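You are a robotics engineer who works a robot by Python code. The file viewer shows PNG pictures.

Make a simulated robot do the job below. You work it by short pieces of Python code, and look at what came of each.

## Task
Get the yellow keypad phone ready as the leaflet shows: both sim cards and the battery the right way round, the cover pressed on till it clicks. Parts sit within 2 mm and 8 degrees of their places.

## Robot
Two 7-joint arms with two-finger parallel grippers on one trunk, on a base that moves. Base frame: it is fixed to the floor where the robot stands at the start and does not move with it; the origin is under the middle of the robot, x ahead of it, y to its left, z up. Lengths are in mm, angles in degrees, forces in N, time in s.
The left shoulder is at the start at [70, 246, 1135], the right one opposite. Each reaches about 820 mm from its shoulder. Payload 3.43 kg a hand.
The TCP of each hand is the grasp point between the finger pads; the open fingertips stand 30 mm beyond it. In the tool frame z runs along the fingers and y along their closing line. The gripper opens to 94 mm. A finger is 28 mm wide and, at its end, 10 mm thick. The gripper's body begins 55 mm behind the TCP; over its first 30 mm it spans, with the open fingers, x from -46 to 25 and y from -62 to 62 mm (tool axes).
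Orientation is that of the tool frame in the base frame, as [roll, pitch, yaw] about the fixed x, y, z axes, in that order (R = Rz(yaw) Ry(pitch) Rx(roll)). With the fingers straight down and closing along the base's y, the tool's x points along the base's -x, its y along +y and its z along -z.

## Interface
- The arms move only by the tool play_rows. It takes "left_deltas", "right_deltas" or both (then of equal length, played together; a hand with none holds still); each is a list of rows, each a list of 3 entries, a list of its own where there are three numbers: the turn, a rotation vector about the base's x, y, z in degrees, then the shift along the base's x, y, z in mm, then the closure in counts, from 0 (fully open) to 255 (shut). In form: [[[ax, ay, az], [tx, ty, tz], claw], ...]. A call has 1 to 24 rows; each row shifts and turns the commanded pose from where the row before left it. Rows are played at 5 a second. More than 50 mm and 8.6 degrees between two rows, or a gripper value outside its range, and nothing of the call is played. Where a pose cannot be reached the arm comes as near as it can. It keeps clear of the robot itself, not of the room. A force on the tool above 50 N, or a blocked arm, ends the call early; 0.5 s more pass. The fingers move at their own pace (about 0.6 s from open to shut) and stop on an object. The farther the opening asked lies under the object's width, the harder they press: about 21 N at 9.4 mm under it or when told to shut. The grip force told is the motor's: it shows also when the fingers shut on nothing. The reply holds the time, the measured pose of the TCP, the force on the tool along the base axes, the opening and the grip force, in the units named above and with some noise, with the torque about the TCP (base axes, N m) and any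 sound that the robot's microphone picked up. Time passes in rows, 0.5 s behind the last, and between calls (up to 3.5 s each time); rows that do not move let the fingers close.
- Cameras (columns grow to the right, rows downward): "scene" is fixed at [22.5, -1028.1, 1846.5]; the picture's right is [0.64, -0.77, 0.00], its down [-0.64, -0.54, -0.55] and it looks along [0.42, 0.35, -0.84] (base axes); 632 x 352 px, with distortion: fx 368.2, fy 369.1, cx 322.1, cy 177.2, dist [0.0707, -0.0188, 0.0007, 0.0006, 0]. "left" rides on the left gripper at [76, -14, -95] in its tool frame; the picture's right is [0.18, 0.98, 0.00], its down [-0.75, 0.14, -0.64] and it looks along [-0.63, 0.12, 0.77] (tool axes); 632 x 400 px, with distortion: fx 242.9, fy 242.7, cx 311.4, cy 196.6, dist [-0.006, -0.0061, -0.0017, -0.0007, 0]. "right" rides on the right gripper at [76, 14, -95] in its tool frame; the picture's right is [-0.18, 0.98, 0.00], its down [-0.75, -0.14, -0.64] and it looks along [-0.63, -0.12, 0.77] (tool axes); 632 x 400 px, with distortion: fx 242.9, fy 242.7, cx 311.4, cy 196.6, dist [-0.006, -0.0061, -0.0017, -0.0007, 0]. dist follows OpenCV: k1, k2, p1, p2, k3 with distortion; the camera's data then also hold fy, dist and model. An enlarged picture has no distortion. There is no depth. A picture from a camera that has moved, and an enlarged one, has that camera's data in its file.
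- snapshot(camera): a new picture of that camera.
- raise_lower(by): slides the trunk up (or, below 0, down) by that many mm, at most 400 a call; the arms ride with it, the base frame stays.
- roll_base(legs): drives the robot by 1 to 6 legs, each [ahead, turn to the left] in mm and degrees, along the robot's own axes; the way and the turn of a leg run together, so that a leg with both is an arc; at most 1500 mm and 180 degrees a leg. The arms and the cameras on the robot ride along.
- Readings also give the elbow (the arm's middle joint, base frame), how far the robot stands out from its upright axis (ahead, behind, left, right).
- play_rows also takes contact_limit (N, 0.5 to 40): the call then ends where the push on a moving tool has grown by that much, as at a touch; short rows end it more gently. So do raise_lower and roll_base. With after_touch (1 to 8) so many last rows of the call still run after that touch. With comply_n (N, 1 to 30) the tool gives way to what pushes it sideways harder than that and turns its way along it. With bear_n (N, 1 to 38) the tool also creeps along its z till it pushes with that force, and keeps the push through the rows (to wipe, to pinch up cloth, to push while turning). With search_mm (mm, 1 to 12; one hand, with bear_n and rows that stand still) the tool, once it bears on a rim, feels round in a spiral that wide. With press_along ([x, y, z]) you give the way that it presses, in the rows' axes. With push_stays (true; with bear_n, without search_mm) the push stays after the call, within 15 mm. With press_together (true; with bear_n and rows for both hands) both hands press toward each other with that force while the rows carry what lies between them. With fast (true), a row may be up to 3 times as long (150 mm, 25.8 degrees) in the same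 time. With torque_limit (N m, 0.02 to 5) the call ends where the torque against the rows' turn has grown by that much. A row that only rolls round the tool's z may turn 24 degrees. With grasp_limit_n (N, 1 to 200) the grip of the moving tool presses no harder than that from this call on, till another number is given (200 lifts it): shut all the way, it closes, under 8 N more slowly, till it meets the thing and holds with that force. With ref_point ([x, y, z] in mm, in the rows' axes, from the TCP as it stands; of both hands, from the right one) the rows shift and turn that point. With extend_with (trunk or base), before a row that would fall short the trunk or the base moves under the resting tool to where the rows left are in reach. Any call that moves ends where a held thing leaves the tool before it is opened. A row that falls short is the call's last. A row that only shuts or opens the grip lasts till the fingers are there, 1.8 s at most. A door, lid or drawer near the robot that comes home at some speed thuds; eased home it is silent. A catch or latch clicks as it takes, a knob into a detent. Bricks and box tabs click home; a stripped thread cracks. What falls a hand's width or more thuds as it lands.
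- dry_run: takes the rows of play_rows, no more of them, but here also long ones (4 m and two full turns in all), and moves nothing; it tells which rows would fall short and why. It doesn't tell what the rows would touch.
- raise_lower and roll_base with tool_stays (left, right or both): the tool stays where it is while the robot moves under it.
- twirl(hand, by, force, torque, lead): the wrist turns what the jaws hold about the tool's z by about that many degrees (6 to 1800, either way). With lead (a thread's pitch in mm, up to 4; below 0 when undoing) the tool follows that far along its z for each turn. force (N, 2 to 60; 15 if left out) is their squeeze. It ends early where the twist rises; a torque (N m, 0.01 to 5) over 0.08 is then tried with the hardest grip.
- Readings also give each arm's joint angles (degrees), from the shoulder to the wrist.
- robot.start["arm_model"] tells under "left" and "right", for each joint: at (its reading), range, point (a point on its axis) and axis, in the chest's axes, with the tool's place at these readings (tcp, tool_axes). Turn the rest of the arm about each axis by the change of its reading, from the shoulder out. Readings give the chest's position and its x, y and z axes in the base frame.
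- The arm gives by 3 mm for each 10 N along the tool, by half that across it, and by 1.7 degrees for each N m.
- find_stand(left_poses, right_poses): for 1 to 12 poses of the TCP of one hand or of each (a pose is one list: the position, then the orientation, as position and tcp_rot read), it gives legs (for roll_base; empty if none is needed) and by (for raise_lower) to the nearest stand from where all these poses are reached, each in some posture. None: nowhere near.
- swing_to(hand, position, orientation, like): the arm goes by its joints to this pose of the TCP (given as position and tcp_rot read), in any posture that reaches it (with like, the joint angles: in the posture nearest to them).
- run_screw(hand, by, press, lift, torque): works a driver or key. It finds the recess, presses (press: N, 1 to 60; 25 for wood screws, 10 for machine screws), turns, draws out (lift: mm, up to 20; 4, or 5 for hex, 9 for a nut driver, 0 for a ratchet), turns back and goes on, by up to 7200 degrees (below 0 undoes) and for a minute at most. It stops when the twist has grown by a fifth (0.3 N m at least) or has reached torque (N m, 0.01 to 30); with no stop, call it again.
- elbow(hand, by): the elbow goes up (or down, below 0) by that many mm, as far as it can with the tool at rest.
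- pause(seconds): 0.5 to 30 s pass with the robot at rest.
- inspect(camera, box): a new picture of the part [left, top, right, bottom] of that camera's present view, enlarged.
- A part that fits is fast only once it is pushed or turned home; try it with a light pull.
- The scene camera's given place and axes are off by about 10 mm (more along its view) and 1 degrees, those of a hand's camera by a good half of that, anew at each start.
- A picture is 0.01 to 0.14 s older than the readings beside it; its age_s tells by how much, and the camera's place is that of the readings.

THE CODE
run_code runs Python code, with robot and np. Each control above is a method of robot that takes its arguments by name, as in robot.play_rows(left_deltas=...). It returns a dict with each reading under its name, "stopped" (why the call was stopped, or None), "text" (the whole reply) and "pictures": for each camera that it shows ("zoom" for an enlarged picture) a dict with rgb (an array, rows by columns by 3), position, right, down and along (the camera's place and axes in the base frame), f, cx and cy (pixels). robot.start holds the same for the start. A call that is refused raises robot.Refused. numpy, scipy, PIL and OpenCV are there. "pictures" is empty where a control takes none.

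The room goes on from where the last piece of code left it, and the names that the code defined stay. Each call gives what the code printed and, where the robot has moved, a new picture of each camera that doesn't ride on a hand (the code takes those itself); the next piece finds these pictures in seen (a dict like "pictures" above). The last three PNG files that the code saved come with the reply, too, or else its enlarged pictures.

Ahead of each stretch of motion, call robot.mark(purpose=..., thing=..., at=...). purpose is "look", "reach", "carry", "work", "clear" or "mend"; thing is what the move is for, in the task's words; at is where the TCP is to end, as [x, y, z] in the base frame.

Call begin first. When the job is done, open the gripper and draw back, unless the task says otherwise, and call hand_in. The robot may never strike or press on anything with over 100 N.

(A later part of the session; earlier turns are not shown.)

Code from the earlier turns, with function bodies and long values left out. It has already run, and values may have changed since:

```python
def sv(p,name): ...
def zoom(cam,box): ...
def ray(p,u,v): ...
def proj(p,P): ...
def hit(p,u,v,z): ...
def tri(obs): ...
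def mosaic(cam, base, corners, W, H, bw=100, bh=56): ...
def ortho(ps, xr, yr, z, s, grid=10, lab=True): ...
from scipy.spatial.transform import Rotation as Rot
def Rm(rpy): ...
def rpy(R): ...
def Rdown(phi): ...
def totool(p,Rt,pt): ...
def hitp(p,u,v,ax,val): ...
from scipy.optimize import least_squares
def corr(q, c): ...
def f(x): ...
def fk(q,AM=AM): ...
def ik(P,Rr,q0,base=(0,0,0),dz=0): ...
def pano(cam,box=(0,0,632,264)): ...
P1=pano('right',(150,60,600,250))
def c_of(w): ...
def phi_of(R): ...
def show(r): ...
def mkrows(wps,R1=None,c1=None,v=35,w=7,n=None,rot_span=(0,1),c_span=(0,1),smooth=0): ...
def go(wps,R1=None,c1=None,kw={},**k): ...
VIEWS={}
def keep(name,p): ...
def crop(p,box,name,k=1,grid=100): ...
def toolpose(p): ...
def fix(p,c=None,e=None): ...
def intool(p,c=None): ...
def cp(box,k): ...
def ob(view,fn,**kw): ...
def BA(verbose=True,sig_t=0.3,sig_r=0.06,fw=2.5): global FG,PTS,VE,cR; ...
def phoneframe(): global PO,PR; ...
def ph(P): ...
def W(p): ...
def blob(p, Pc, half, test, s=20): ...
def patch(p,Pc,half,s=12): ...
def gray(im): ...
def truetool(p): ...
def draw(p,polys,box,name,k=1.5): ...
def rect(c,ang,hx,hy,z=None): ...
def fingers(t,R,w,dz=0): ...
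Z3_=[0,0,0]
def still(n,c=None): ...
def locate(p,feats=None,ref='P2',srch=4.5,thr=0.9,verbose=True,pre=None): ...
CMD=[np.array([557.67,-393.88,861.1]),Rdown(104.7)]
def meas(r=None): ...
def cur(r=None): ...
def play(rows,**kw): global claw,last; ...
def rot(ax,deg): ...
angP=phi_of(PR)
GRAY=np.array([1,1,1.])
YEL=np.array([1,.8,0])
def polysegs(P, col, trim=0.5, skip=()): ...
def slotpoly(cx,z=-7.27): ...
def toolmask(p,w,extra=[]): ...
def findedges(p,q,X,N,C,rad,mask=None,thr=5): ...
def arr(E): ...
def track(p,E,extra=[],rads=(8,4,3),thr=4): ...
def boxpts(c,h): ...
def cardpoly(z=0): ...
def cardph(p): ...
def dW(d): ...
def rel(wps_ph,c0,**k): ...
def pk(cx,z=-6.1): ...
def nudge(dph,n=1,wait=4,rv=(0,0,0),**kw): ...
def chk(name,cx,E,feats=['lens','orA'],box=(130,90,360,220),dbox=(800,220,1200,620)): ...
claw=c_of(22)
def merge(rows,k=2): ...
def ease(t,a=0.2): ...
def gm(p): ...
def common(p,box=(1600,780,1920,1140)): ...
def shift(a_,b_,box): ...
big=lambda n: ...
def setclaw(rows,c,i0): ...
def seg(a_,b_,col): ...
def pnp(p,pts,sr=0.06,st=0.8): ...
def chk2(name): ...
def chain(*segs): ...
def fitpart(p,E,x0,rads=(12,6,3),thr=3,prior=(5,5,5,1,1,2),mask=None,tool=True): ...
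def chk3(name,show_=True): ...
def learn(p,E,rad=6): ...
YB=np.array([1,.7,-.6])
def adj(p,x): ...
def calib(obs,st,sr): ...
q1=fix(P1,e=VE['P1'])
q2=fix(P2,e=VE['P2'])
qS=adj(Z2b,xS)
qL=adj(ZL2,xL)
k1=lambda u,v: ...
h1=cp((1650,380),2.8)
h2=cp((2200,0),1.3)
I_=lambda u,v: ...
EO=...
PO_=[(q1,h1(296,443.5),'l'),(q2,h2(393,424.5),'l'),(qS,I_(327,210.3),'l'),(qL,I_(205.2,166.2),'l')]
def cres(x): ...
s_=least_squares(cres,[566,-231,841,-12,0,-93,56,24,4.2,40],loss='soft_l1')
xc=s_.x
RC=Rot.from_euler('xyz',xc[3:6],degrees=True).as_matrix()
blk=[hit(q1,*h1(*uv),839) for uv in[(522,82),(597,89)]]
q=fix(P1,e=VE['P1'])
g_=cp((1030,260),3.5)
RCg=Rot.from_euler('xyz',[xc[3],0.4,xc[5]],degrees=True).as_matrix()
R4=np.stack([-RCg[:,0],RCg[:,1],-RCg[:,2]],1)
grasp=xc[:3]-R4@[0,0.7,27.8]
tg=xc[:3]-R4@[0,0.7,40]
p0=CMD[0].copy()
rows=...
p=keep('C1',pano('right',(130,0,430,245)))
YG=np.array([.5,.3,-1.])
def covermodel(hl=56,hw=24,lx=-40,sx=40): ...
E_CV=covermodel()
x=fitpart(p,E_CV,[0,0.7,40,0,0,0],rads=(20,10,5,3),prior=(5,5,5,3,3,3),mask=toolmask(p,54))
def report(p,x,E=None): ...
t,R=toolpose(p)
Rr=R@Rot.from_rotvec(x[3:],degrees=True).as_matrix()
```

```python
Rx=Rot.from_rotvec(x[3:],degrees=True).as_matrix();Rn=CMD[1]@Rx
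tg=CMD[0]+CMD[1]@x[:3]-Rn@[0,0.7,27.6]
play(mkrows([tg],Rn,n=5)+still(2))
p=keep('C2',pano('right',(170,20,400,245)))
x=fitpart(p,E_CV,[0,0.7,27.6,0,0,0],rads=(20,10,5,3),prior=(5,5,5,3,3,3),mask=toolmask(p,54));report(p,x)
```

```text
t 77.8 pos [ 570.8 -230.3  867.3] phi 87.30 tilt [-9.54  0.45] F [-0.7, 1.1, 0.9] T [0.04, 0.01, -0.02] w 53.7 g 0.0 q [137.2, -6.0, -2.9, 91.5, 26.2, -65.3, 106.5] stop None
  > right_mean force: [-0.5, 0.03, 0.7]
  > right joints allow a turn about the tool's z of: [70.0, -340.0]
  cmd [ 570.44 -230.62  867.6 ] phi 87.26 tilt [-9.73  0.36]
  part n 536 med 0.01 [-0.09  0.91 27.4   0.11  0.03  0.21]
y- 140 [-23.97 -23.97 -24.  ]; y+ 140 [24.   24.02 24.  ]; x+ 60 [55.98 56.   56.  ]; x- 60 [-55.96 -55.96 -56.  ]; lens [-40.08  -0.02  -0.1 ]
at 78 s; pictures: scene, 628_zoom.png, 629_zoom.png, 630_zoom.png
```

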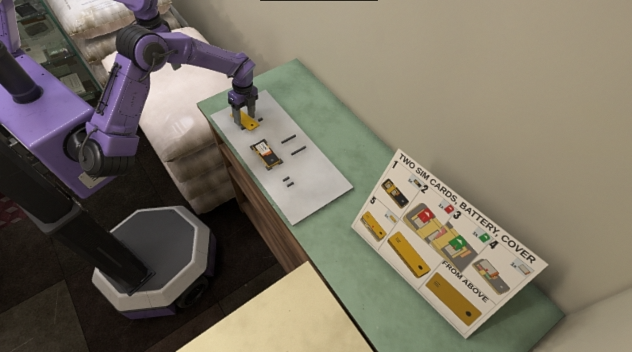

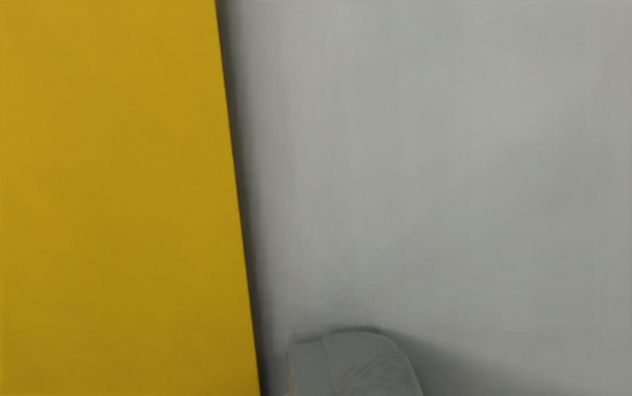

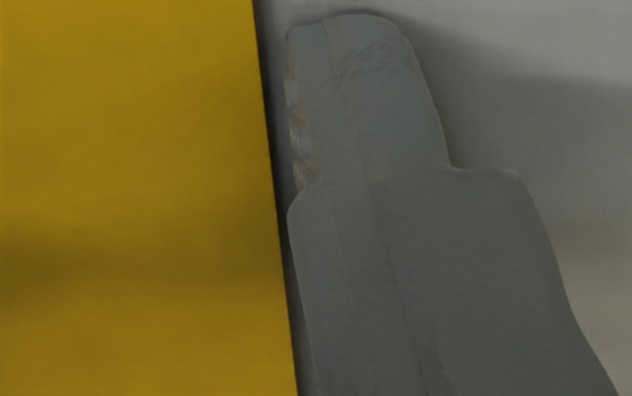

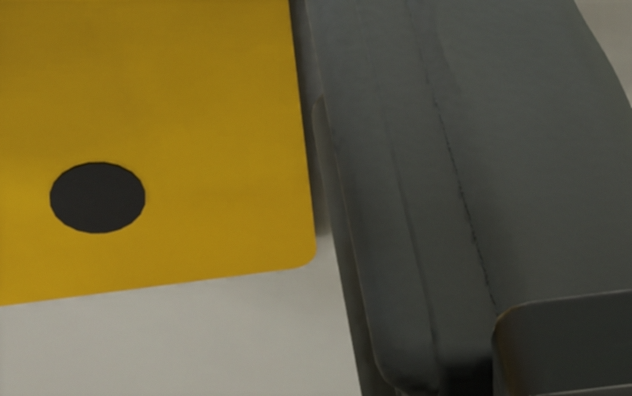

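```python
play(still(3,255),grasp_limit_n=7.5)
p=keep('C3',pano('right',(170,20,400,245)))
x=fitpart(p,E_CV,[0,0,27.4,0,0,0],rads=(20,10,5,3),prior=(5,5,5,3,3,3),mask=toolmask(p,48));report(p,x)
B12=VIEWS['B12'];print(B12['e'])
g_=cp((100,50),1.3)
E_RIM=seg((-28,-22.3,0),(-14,-22.3,0),-YB)
pts=[(PTS['lens'],g_(767,1259.5)),(W((28,-3.94,.15)),g_(656.5,1015)),(W((32.1,-3.94,.15)),g_(666,1051)),(W((-27,-17.53,0)),g_(290,434)),(W((27,-17.53,0)),g_(499,1027)),(W((-27,17.53,0)),g_(804,340))]
print(pnp(B12,pts))
q=fix(B12,e=B12['e'])
for n_,uv,z_ in[('Lleft',(60,247),-5),('Lleft2',(110,370),-5),('Lnear',(180,153),-13),('Lfar',(180,448),-5),('Rright',(962,70),-5),('Rright2',(978,220),-5),('Rnear',(810,23),-13),('Rfar',(945,305),-5),('Rinner',(686,110),-5),('FLleft',(491,1310),-5),('FLnear',(495,1231),-13),('body near bottom',(500,193),-13),('body near top',(500,233),-3),('body left',(240,505),-3),('body right',(911,400),-3)]:
    print(n_,ph(hit(q,*g_(*uv),PO[2]+z_)))
crop(p,(0,0,1380,1350),'a.png',0.7)
```

```text
t 79.2 pos [ 571.1 -230.2  867.1] phi 87.30 tilt [-9.54  0.45] F [-0.4, -0.4, 0.7] T [0.0, 0.01, -0.02] w 47.7 g 6.1 q [137.1, -6.0, -2.9, 91.4, 26.2, -65.4, 106.6] stop None
  > right_mean force: [-0.05, 0.13, 0.15]
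  > right joints allow a turn about the tool's z of: [70.0, -340.0]
  cmd [ 570.44 -230.62  867.6 ] phi 87.26 tilt [-9.73  0.36]
  part n 400 med 0.02 [-0.21  0.14 27.23 -0.2  -0.1  -0.09]
y- 96 [-23.97 -24.06 -24.  ]; y+ 47 [24. 24. 24.]; x+ 60 [55.98 56.   56.  ]; x- 60 [-56.   -55.96 -56.  ]; lens [-40.08  -0.02  -0.1 ]
[-0.92  0.83 -1.35 -0.01  0.    0.01]
(array([-0.85,  0.9 , -1.12,  0.  ,  0.01,  0.01]), array([[-0.31, -0.27],
       [ 0.07,  0.11],
       [ 0.33, -0.34],
       [ 0.47, -0.06],
       [-0.16,  0.74],
       [-0.53, -0.24]]))
Lleft [-40.11 -29.69  -5.  ]
Lleft2 [-31.72 -29.68  -5.  ]
Lnear [-42.39 -22.34 -13.  ]
Lfar [-25.52 -27.03  -5.  ]
Rright [-40.04  29.79  -5.  ]
Rright2 [-30.8   29.86  -5.  ]
Rnear [-42.55  20.9  -13.  ]
Rfar [-25.66  27.12  -5.  ]
Rinner [-40.88  12.41  -5.  ]
FLleft [ 67.65 -29.7   -5.  ]
FLnear [ 64.56 -29.18 -13.  ]
body near bottom [-35.91  -1.73 -13.  ]
body near top [-36.3   -0.72  -3.  ]
body left [-21.48 -23.67  -3.  ]
body right [-20.37  24.01  -3.  ]
at 79 s; pictures: scene, a.png
```

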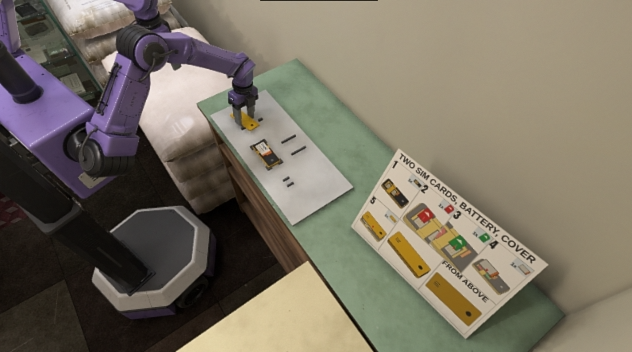

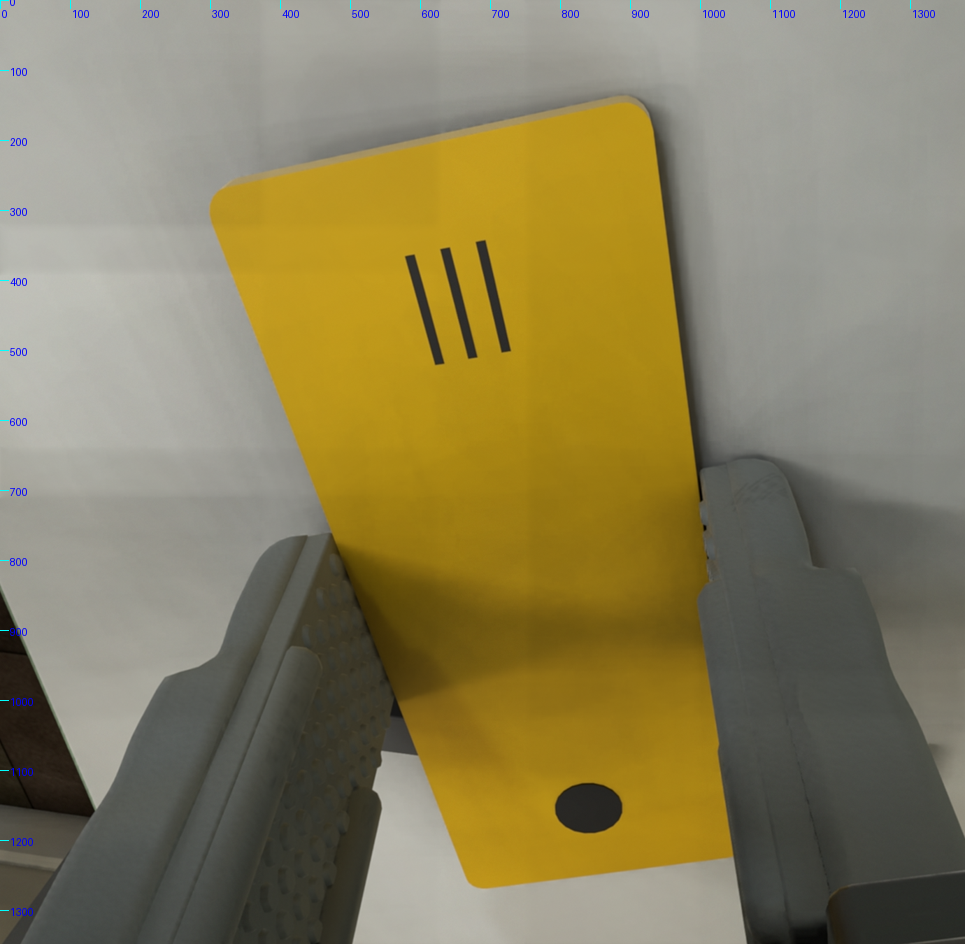

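```python
B12['e']=pnp(B12,pts)[0]
DK=-GRAY
E_BR=learn(B12,seg((-41.8,-29.7,-5),(-37.2,-29.7,-5),DK)+seg((-35,-29.7,-5),(-26.3,-29.7,-5),DK)+seg((-42.45,-13.5,-13),(-42.45,-28.5,-13),DK)+seg((-25.55,-29,-5),(-25.55,-26,-5),DK)
   +seg((-26.3,29.85,-5),(-35,29.85,-5),DK)+seg((-37.2,29.85,-5),(-41.8,29.85,-5),DK)+seg((-42.5,28.5,-13),(-42.5,13.5,-13),DK)+seg((-25.6,26,-5),(-25.6,29,-5),DK)+seg((-41.6,12.4,-5),(-38,12.4,-5),DK)+seg((65.3,-29.7,-5),(75,-29.7,-5),DK),6)
print(len(E_BR))
cardT=x[:3].copy();R5=Rdown(angP+180);tgt=W((20.05,0,8))-R5@cardT;p0=CMD[0].copy()
robot.mark(purpose='carry',thing='cover',at=[float(v) for v in W((20.05,0,1.5))-R5@cardT])
rows=chain((p0+[0,0,3],CMD[1],1),(p0+[0,0,18],CMD[1],2),(p0+[-10,-25,28],rot([0,1,0],-3)@CMD[1],2),(tgt+[2,6,10],R5,7),(tgt,R5,3))
print(robot.dry_run(right_deltas=rows)['text'])
play(rows+still(3))
def chk4(name,e0=None):
    global cardT,x
    p=keep(name,pano('right',(170,10,400,245)))
    x=fitpart(p,E_CV,x,rads=(8,4,3),prior=(5,5,5,3,3,3),mask=toolmask(p,p['w']));cardT=x[:3].copy()
    p['e']=np.r_[(CMD[0]+dW(BIAS)-toolpose(p)[0])*0.6,0,0,0]
    track(p,E_BR,[boxpts(cardT+[0,0,2.3],(56.4,24.4,2.3))],rads=(22,10,5,3),thr=4)
    t,R=truetool(p);Rp=PR.T@R@Rot.from_rotvec(x[3:],degrees=True).as_matrix();c0=ph(t+R@cardT)
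    print('  cover top centre',c0,'yaw %.2f'%(phi_of(Rp)%360-180),'slopes',np.degrees(np.arcsin(Rp[2,:2])),'true-cmd',(t-CMD[0])@PR)
    draw(p,[(W(rect((20.05,0.07,-5),0,62.5,29.77)),(255,0,255,200)),(W(rect((20.05,0,-13),0,56,24)),(0,255,255,200))],(150,50,1150,1400),'a.png',1.1);return p,c0
BIAS=(0.2,-0.3,-0.6)
p,c0=chk4('C4')
```

```text
88
every row is in reach
t 83.3 pos [ 505.2 -399.1  878.8] phi 75.10 tilt [-0.05 -0.19] F [-0.4, -0.3, 0.3] T [0.01, 0.01, -0.04] w 47.7 g 5.7 q [149.5, 7.2, -21.1, 109.4, 19.2, -46.3, 89.8] stop None
  > right_mean force: [0.2, -0.42, -0.34]
  > right joints allow a turn about the tool's z of: [100.0, -330.0]
  cmd [ 504.22 -400.39  879.23] phi 75.20 tilt [0. 0.]
  part n 399 med 0.24 [-0.18  0.13 27.19 -0.21 -0.09 -0.07]
  track n 82 med res 0.04 e [ 1.08  0.01 -1.12  0.   -0.01  0.01]
  cover top centre [19.72 -0.09  6.93] yaw 0.01 slopes [-0.26  0.16] true-cmd [-0.38 -0.07 -1.11]
at 83 s; pictures: scene, a.png
```

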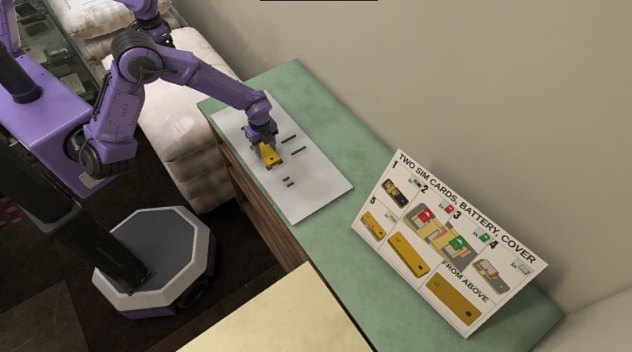

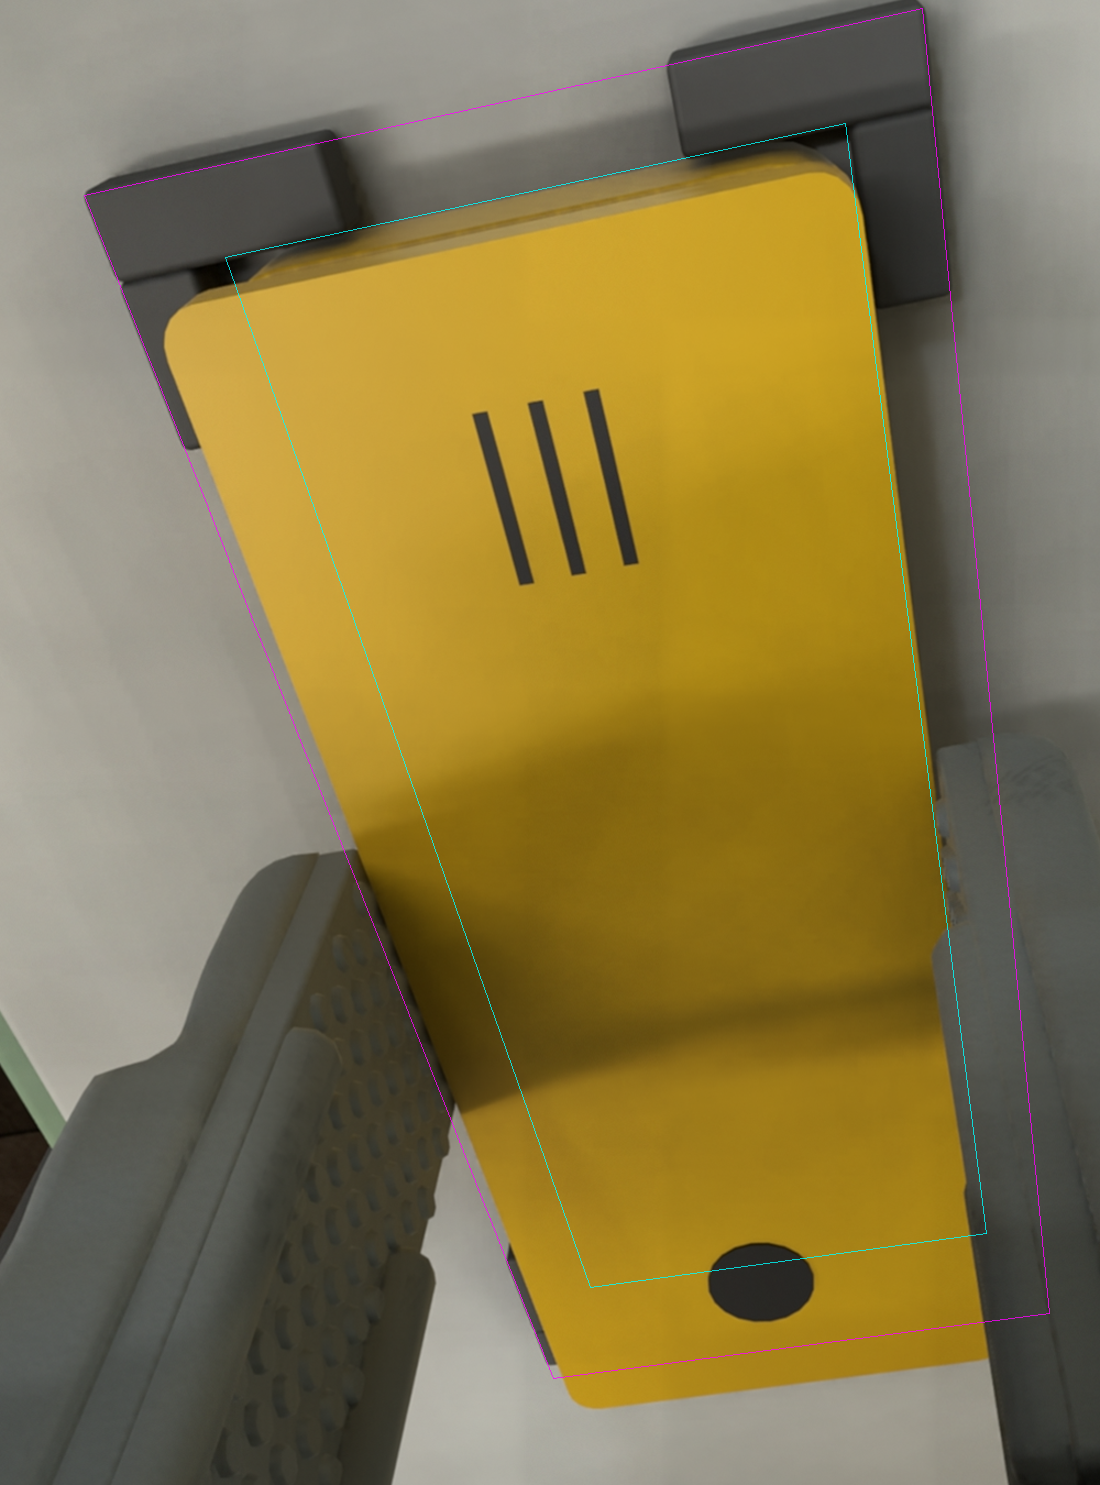

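```python
nudge((0.15,0.05,-3.2),3,wait=3,rv=PR[:,1]*0.2)
p,c0=chk4('C5')
```

```text
t 84.6 pos [ 504.9 -400.3  874.9] phi 75.10 tilt [0.15 0.17] F [-0.3, 0.5, 0.0] T [0.01, -0.01, -0.04] w 47.7 g 6.2 q [149.2, 7.8, -21.1, 109.6, 19.0, -45.3, 89.0] stop None
  > right_mean force: [0.37, 0.04, 0.0]
  > right joints allow a turn about the tool's z of: [110.0, -330.0]
  cmd [ 504.23 -400.55  876.03] phi 75.20 tilt [0.05 0.19]
  part n 399 med 0.25 [-0.16  0.15 27.12 -0.25 -0.03 -0.06]
  track n 76 med res 0.05 e [-1.82  0.53 -2.91 -0.01  0.01  0.07]
  cover top centre [20.76 -0.87  1.95] yaw 0.00 slopes [0.22 0.53] true-cmd [ 0.73 -1.07 -2.97]
at 85 s; pictures: scene, a.png
```

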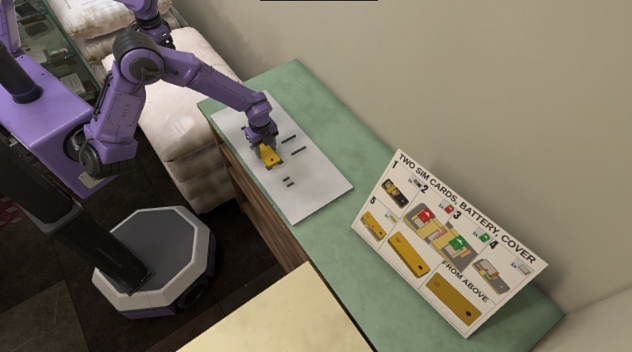

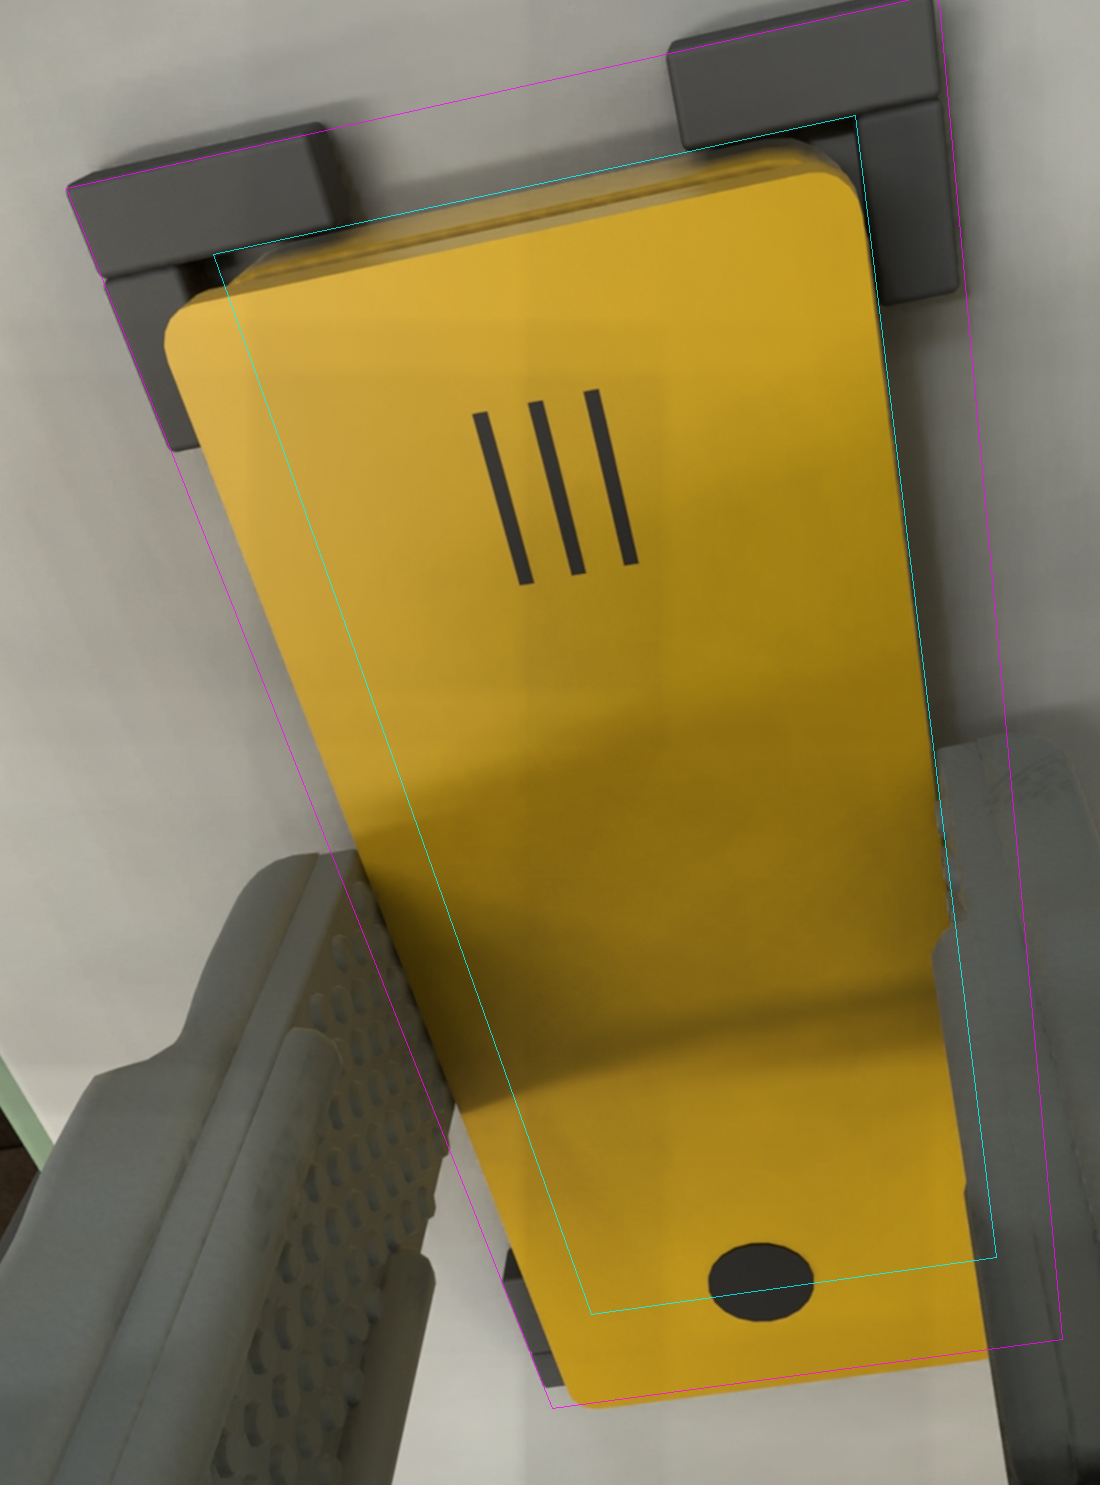

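```python
import io,contextlib
def refit(p):
    best=None
    X,N,C=arr(E_BR)
    for dx in(-1,0,1):
      for dy in(-1,0,1):
        for dz in(-1.2,0,1.2):
            p['e']=np.r_[CMD[0]+dW(np.array(BIAS)+[dx*.8,dy*.8,dz])-toolpose(p)[0],0,0,0]
            with contextlib.redirect_stdout(io.StringIO()): track(p,E_BR,[boxpts(cardT+[0,0,2.3],(56.4,24.4,2.3))],rads=(9,5,2),thr=4)
            sc=len(p['edge'][0])
            if best is None or sc>best[0]: best=(sc,p['e'].copy())
    p['e']=best[1];print('  best',best)
    t,R=truetool(p);Rp=PR.T@R@Rot.from_rotvec(x[3:],degrees=True).as_matrix();c0=ph(t+R@cardT)
    print('  cover top centre',c0,'yaw %.2f'%(phi_of(Rp)%360-180),'slopes',np.degrees(np.arcsin(Rp[2,:2])),'true-cmd',(t-CMD[0])@PR)
    draw(p,[(W(rect((20.05,0.07,-5),0,62.5,29.77)),(255,0,255,200)),(W(rect((20.05,0,-13),0,56,24)),(0,255,255,120))],(150,20,1100,520),'a.png',1.7);return c0
def chk4(name):
    global cardT,x
    p=keep(name,pano('right',(170,10,400,245)))
    x=fitpart(p,E_CV,x,rads=(12,6,3),prior=(5,5,5,3,3,3),mask=toolmask(p,p['w']));cardT=x[:3].copy()
    return p,refit(p)
BIAS=(0.2,-0.3,-1.0)
c0=refit(p)
```

```text
best (82, array([-1.36,  0.5 , -1.74, -0.01,  0.01,  0.07]))
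  cover top centre [20.68 -0.42  3.12] yaw 0.00 slopes [0.22 0.53] true-cmd [ 0.65 -0.62 -1.79]
at 85 s; pictures: a.png
```

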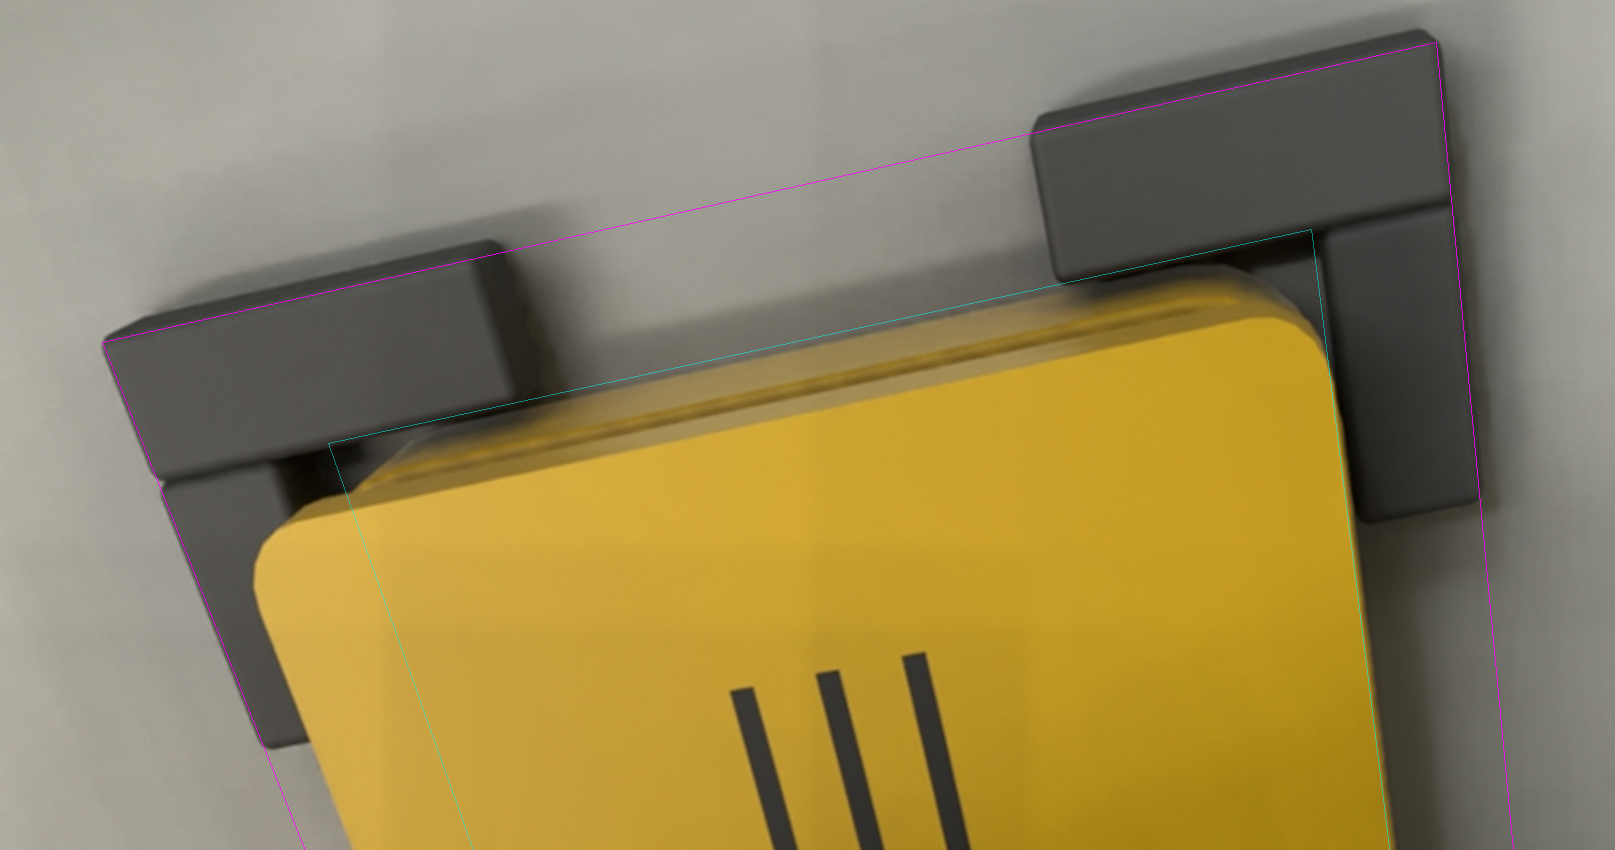

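```python
nudge((-0.4,0.4,-1.5),2,wait=3,rv=-PR[:,0]*0.3-PR[:,1]*0.1)
p,c0=chk4('C6')
```

```text
t 85.7 pos [ 505.  -400.1  874.6] phi 75.20 tilt [-0.15 -0.17] F [0.2, 0.7, 2.4] T [-0.02, 0.01, 0.03] w 47.7 g 5.9 q [148.9, 7.5, -21.1, 109.4, 19.0, -45.7, 89.4] stop None
  > right_mean force: [0.19, 0.13, 2.36]
  > right joints allow a turn about the tool's z of: [110.0, -330.0]
  cmd [ 504.72 -400.26  874.53] phi 75.20 tilt [-0.26  0.17]
  part n 399 med 0.24 [-0.14  0.17 27.05 -0.3   0.02 -0.04]
  best (81, array([ 0.07, -0.61,  0.04, -0.  , -0.  ,  0.06]))
  cover top centre [20.61 -0.46  2.79] yaw -0.02 slopes [-0.12  0.22] true-cmd [ 0.81 -0.9  -0.69]
at 86 s; pictures: scene, a.png
```

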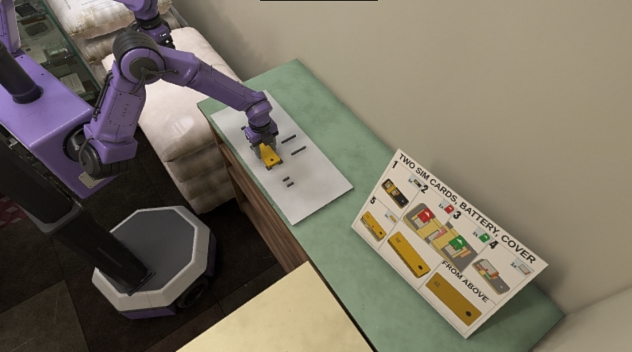

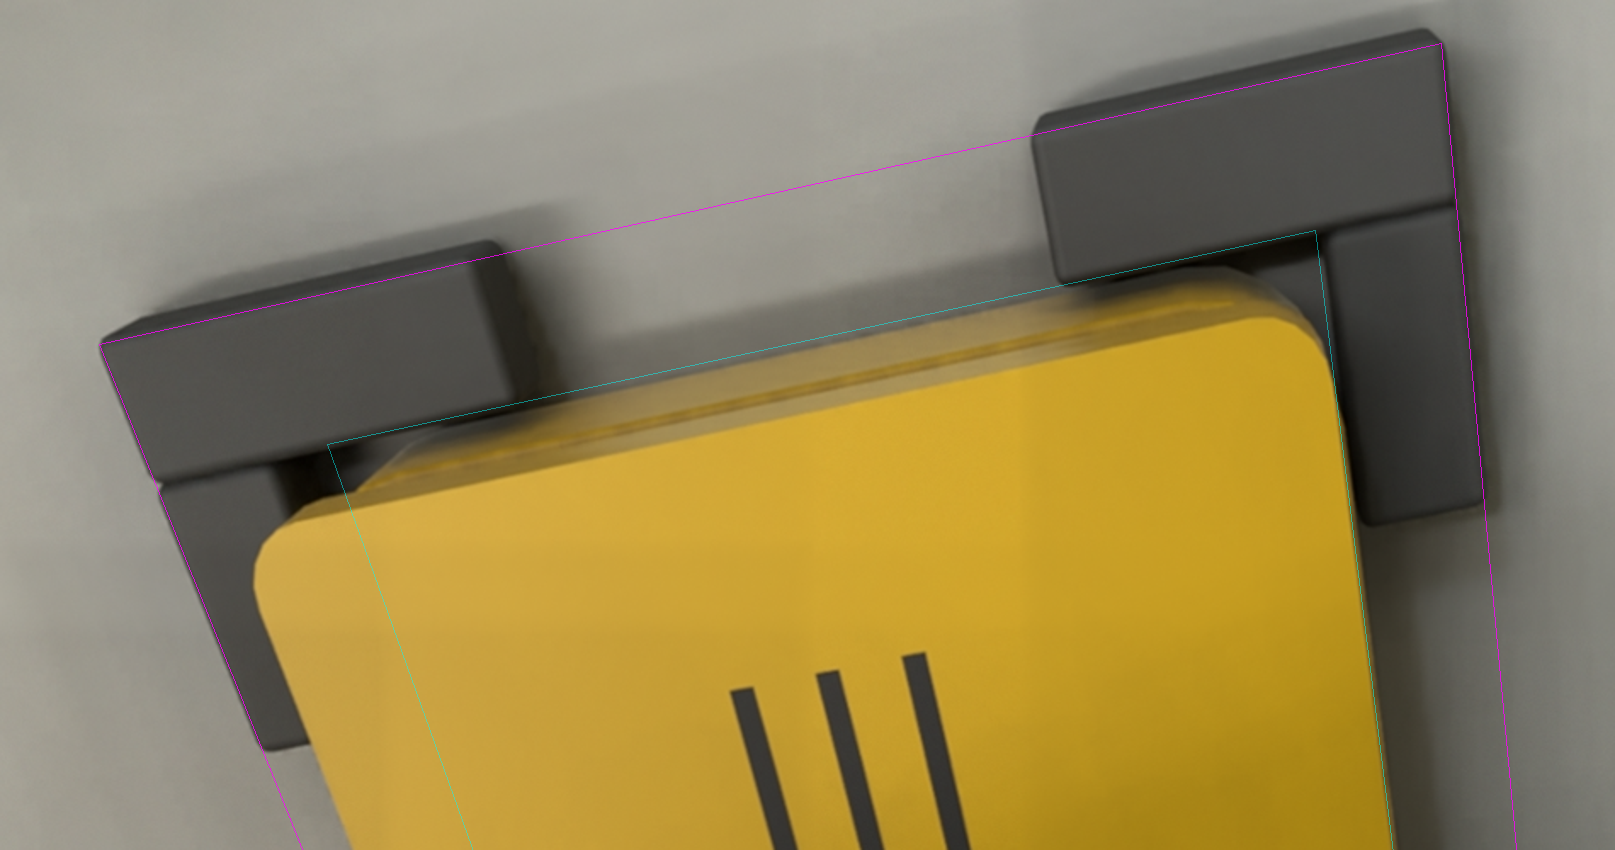

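```python
robot.mark(purpose='work',thing='cover',at=[float(v) for v in W((20.3,-0.2,31.5))])
d=dW((-0.2,0.1,0))
play([[Z3_,[0,0,0.4],c_of(54)],[Z3_,[0,0,0],c_of(54)],[Z3_,[0,0,3.2],c_of(54)],[Z3_,[float(d[0]),float(d[1]),3.2],c_of(54)],[Z3_,[0,0,0.4],c_of(54)],[Z3_,[0,0,0],c_of(20)]],grasp_limit_n=200)
x=x+[0,0,6.3,0,0,0];xs=x.copy()
p=keep('C7',pano('right',(170,10,400,245)))
x=fitpart(p,E_CV,x,rads=(20,12,6,3),prior=(5,5,5,3,3,3),mask=toolmask(p,p['w']));cardT=x[:3].copy();c0=refit(p)
sv(zoom('scene',[235,125,325,180]),'c.png')
```

```text
t 87.7 pos [ 504.3 -399.9  882.2] phi 75.10 tilt [-0.36  0.2 ] F [0.9, 0.0, -0.7] T [0.02, 0.03, -0.01] w 19.9 g 0.0 q [149.8, 7.3, -21.2, 109.1, 19.5, -47.6, 89.9] stop None
  > right joints allow a turn about the tool's z of: [100.0, -330.0]
  cmd [ 504.87 -400.09  881.73] phi 75.20 tilt [-0.26  0.17]
  part n 303 med 0.03 [-0.49  0.44 34.19 -0.78 -0.11 -0.1 ]
  best (70, array([-0.58, -0.44, -1.15, -0.01, -0.  ,  0.01]))
  cover top centre [20.53 -0.35  2.87] yaw 0.01 slopes [0.14 0.22] true-cmd [ 0.79 -0.87 -0.66]
at 88 s; pictures: scene, a.png, c.png
```

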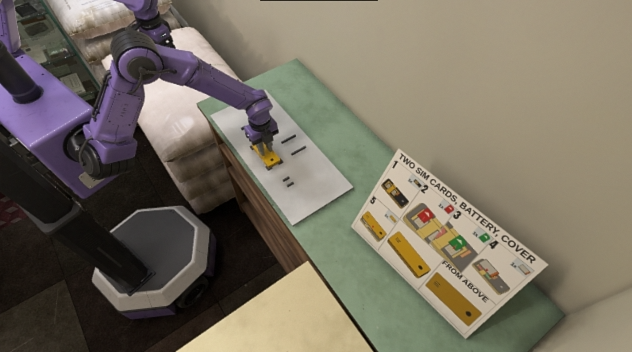

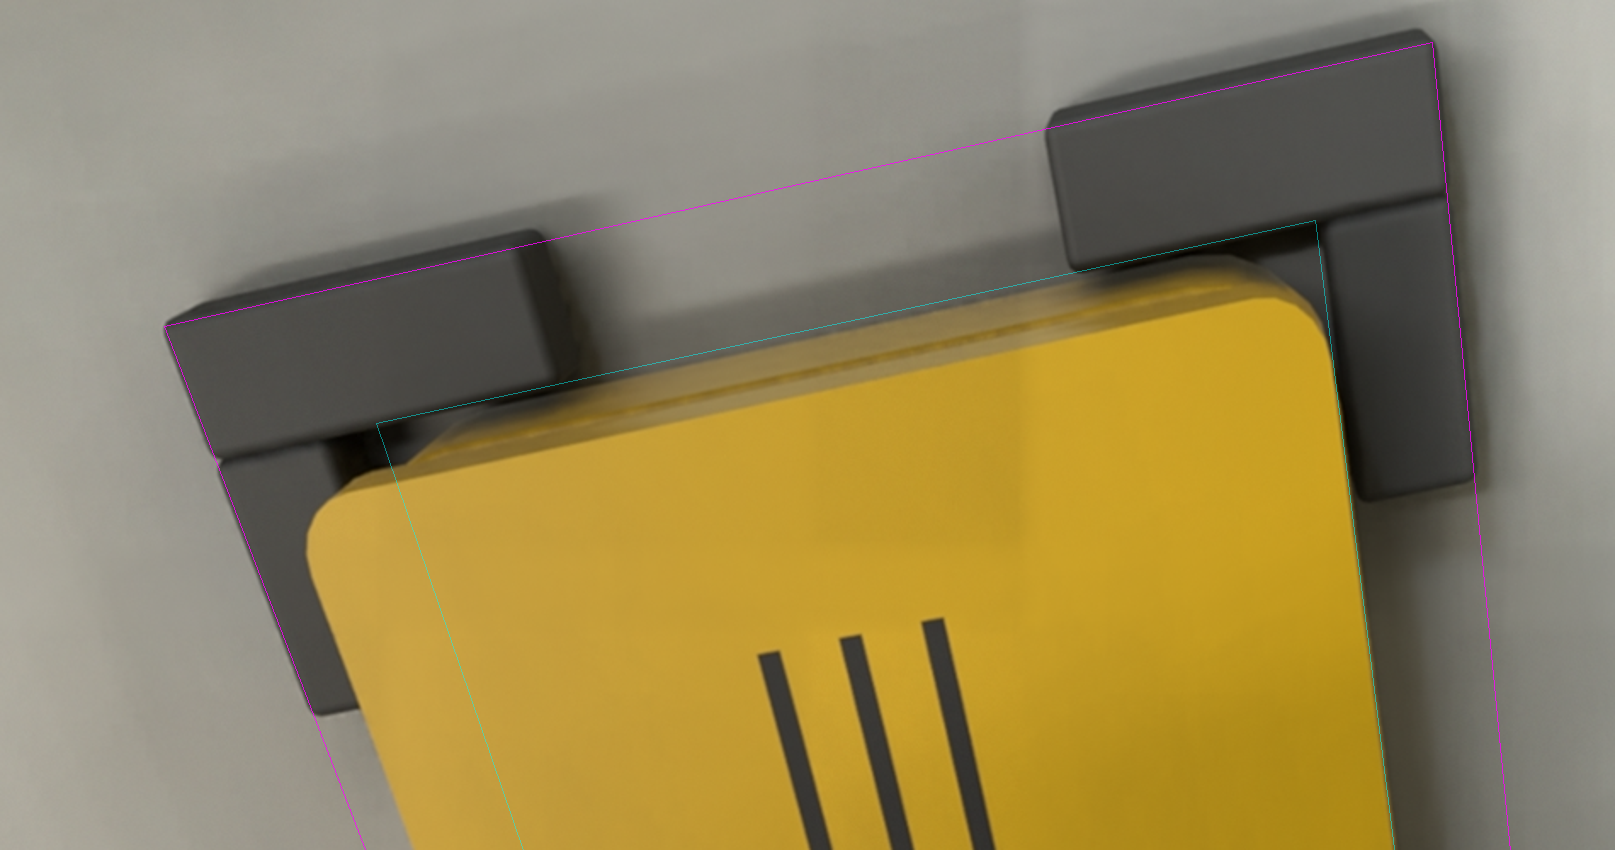

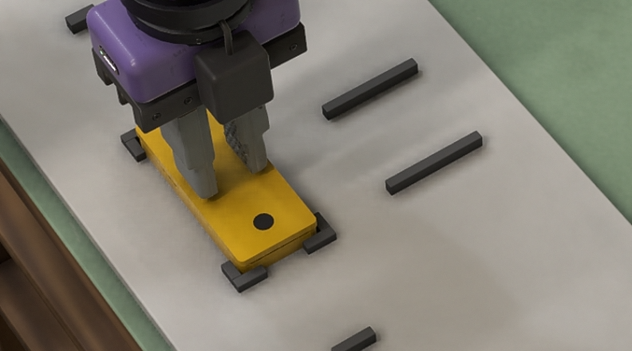

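```python
rv=PR[:,0]*0.35
play([[[float(v)/2 for v in rv],[0,0,-2.0],claw] for _ in range(2)]+[[Z3_,[0,0,-1.0],claw] for _ in range(7)]+still(3),contact_limit=30)
x=np.array([x[0],x[1],30,0,0,0]);p=keep('C8',pano('right',(170,10,400,245)))
x=fitpart(p,E_CV,x,rads=(20,12,6,3),prior=(5,5,5,3,3,3),mask=toolmask(p,p['w']));cardT=x[:3].copy()
BIAS=(0.5,-0.6,ph(W((0,0,32)))[2]-ph(CMD[0])[2]);c0=refit(p)
sv(zoom('scene',[235,125,325,180]),'c.png')
```

```text
t 90.3 pos [ 505.6 -398.9  876. ] phi 75.20 tilt [ 0.17 -0.15] F [-0.5, 2.5, 12.5] T [0.09, 0.06, -0.03] w 19.9 g 0.1 q [148.8, 7.5, -21.0, 109.0, 19.3, -45.9, 89.4] stop None
  > right_mean force: [0.03, 1.98, 11.88]
  > right joints allow a turn about the tool's z of: [110.0, -330.0]
  > heard: snap
  cmd [ 504.87 -400.09  870.73] phi 75.20 tilt [0.07 0.08]
  part n 302 med 0.02 [-1.3  -0.39 29.65 -0.11  0.01 -0.09]
  best (70, array([-0.17,  0.07, -0.72, -0.  ,  0.  ,  0.09]))
  cover top centre [20.35 -0.2   1.75] yaw 0.03 slopes [-0.04  0.25] true-cmd [-0.37 -0.3   4.67]
at 90 s; pictures: scene, a.png, c.png
```

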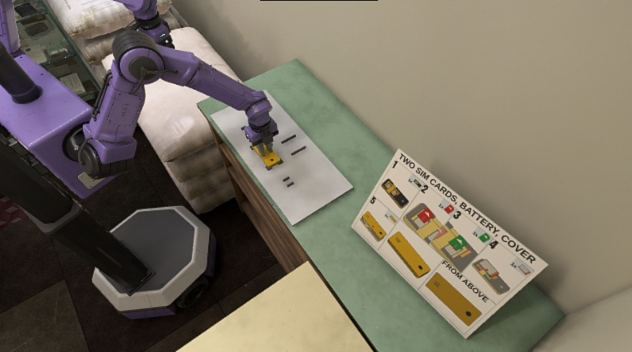

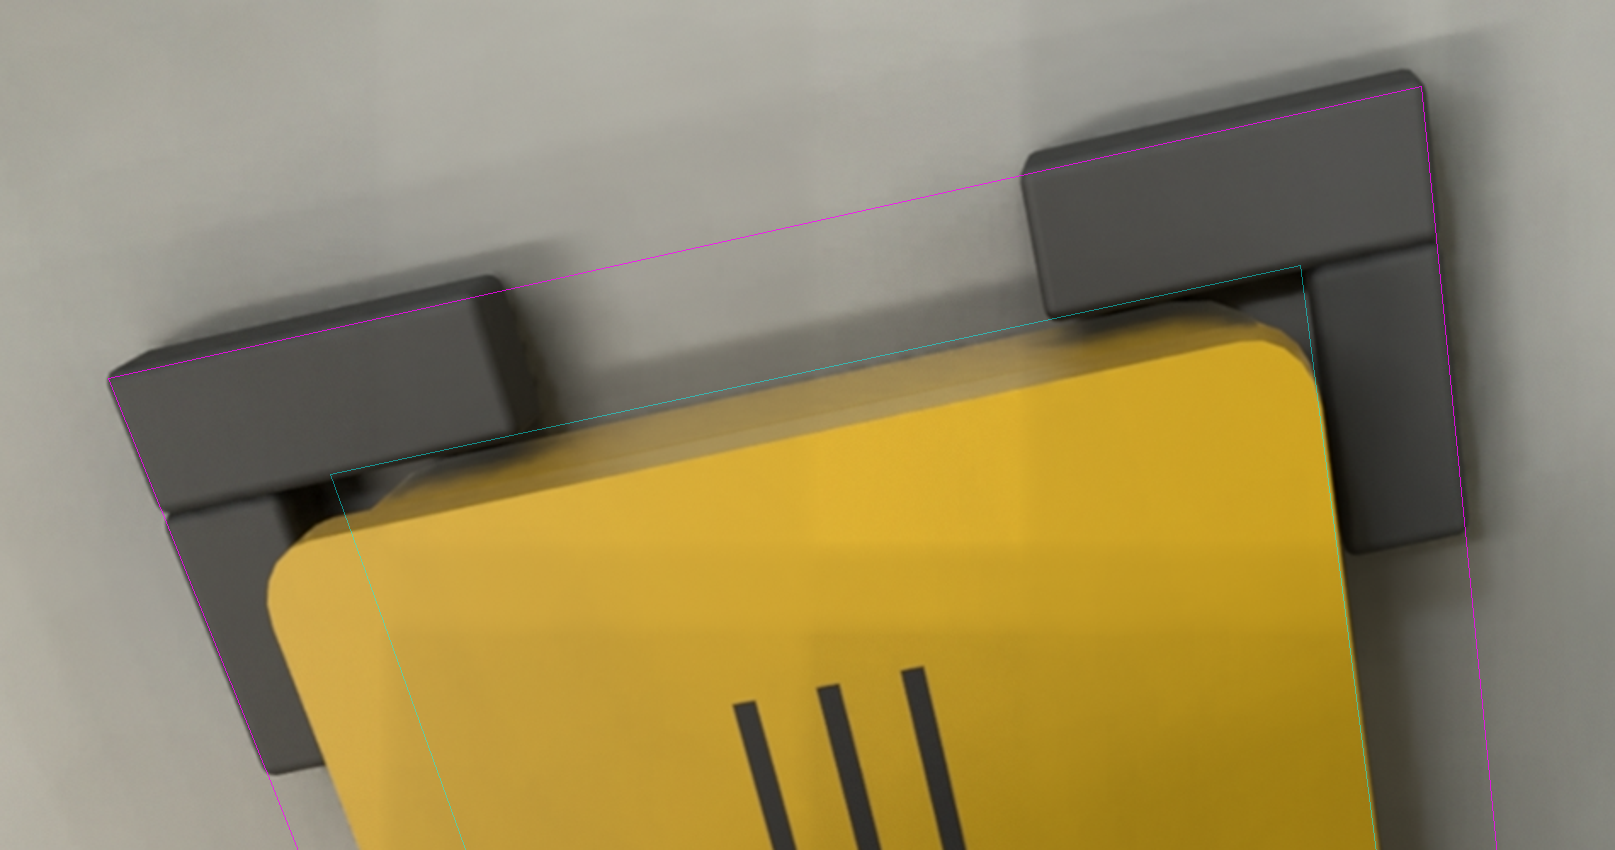

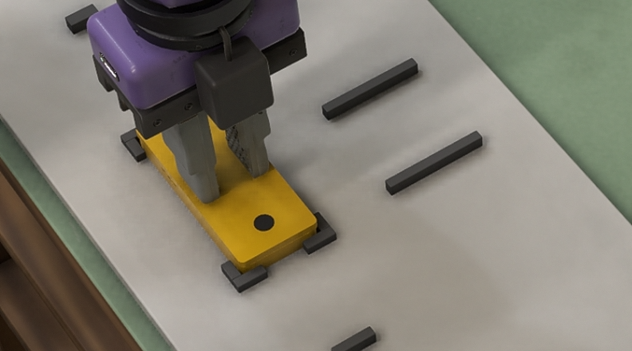

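```python
play([[Z3_,[0,0,-1.3],claw],[Z3_,[0,0,-1.2],claw]]+still(2))
play([[Z3_,[0,0,4],claw],[Z3_,[0,0,4.5],claw],[Z3_,[0,0,2.5],claw],[Z3_,[0,0,0],claw],[Z3_,[0,0,0],c_of(55)]])
x=np.array([-0.5,0.3,33.5,0,0,0]);BIAS=(0.5,-0.6,-0.7)
p=keep('C9',pano('right',(170,10,400,245)))
x=fitpart(p,E_CV,x,rads=(20,12,6,3),prior=(5,5,5,3,3,3),mask=toolmask(p,p['w']));cardT=x[:3].copy();c0=refit(p)
SA=zoom('scene',[235,125,325,180]);sv(SA,'c.png')
```

```text
t 91.2 pos [ 505.6 -398.9  876. ] phi 75.20 tilt [ 0.26 -0.17] F [-1.0, 2.6, 15.6] T [0.07, 0.06, -0.01] w 19.9 g 0.0 q [148.7, 7.5, -21.0, 109.0, 19.3, -45.8, 89.3] stop None
  > right_mean force: [-0.59, 1.94, 15.83]
  > right joints allow a turn about the tool's z of: [110.0, -330.0]
  cmd [ 504.87 -400.09  868.23] phi 75.20 tilt [0.07 0.08]
t 92.5 pos [ 503.6 -400.6  880.3] phi 75.20 tilt [ 0.1  -0.03] F [0.4, 0.0, 0.0] T [0.05, 0.05, 0.0] w 54.7 g 0.1 q [149.4, 7.3, -21.2, 109.3, 19.4, -46.5, 89.5] stop None
  > right_mean force: [0.18, -0.11, 0.34]
  > right joints allow a turn about the tool's z of: [110.0, -330.0]
  cmd [ 504.87 -400.09  879.23] phi 75.20 tilt [0.07 0.08]
  part n 536 med 0.24 [-0.65 -0.05 32.56 -0.11 -0.02 -0.13]
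  best (81, array([ 0.03,  0.75,  0.07, -0.01,  0.  , -0.04]))
  cover top centre [20.46 -0.13  1.68] yaw 0.07 slopes [-0.01  0.1 ] true-cmd [ 0.42 -0.48 -0.99]
at 93 s; pictures: scene, a.png, c.png
```

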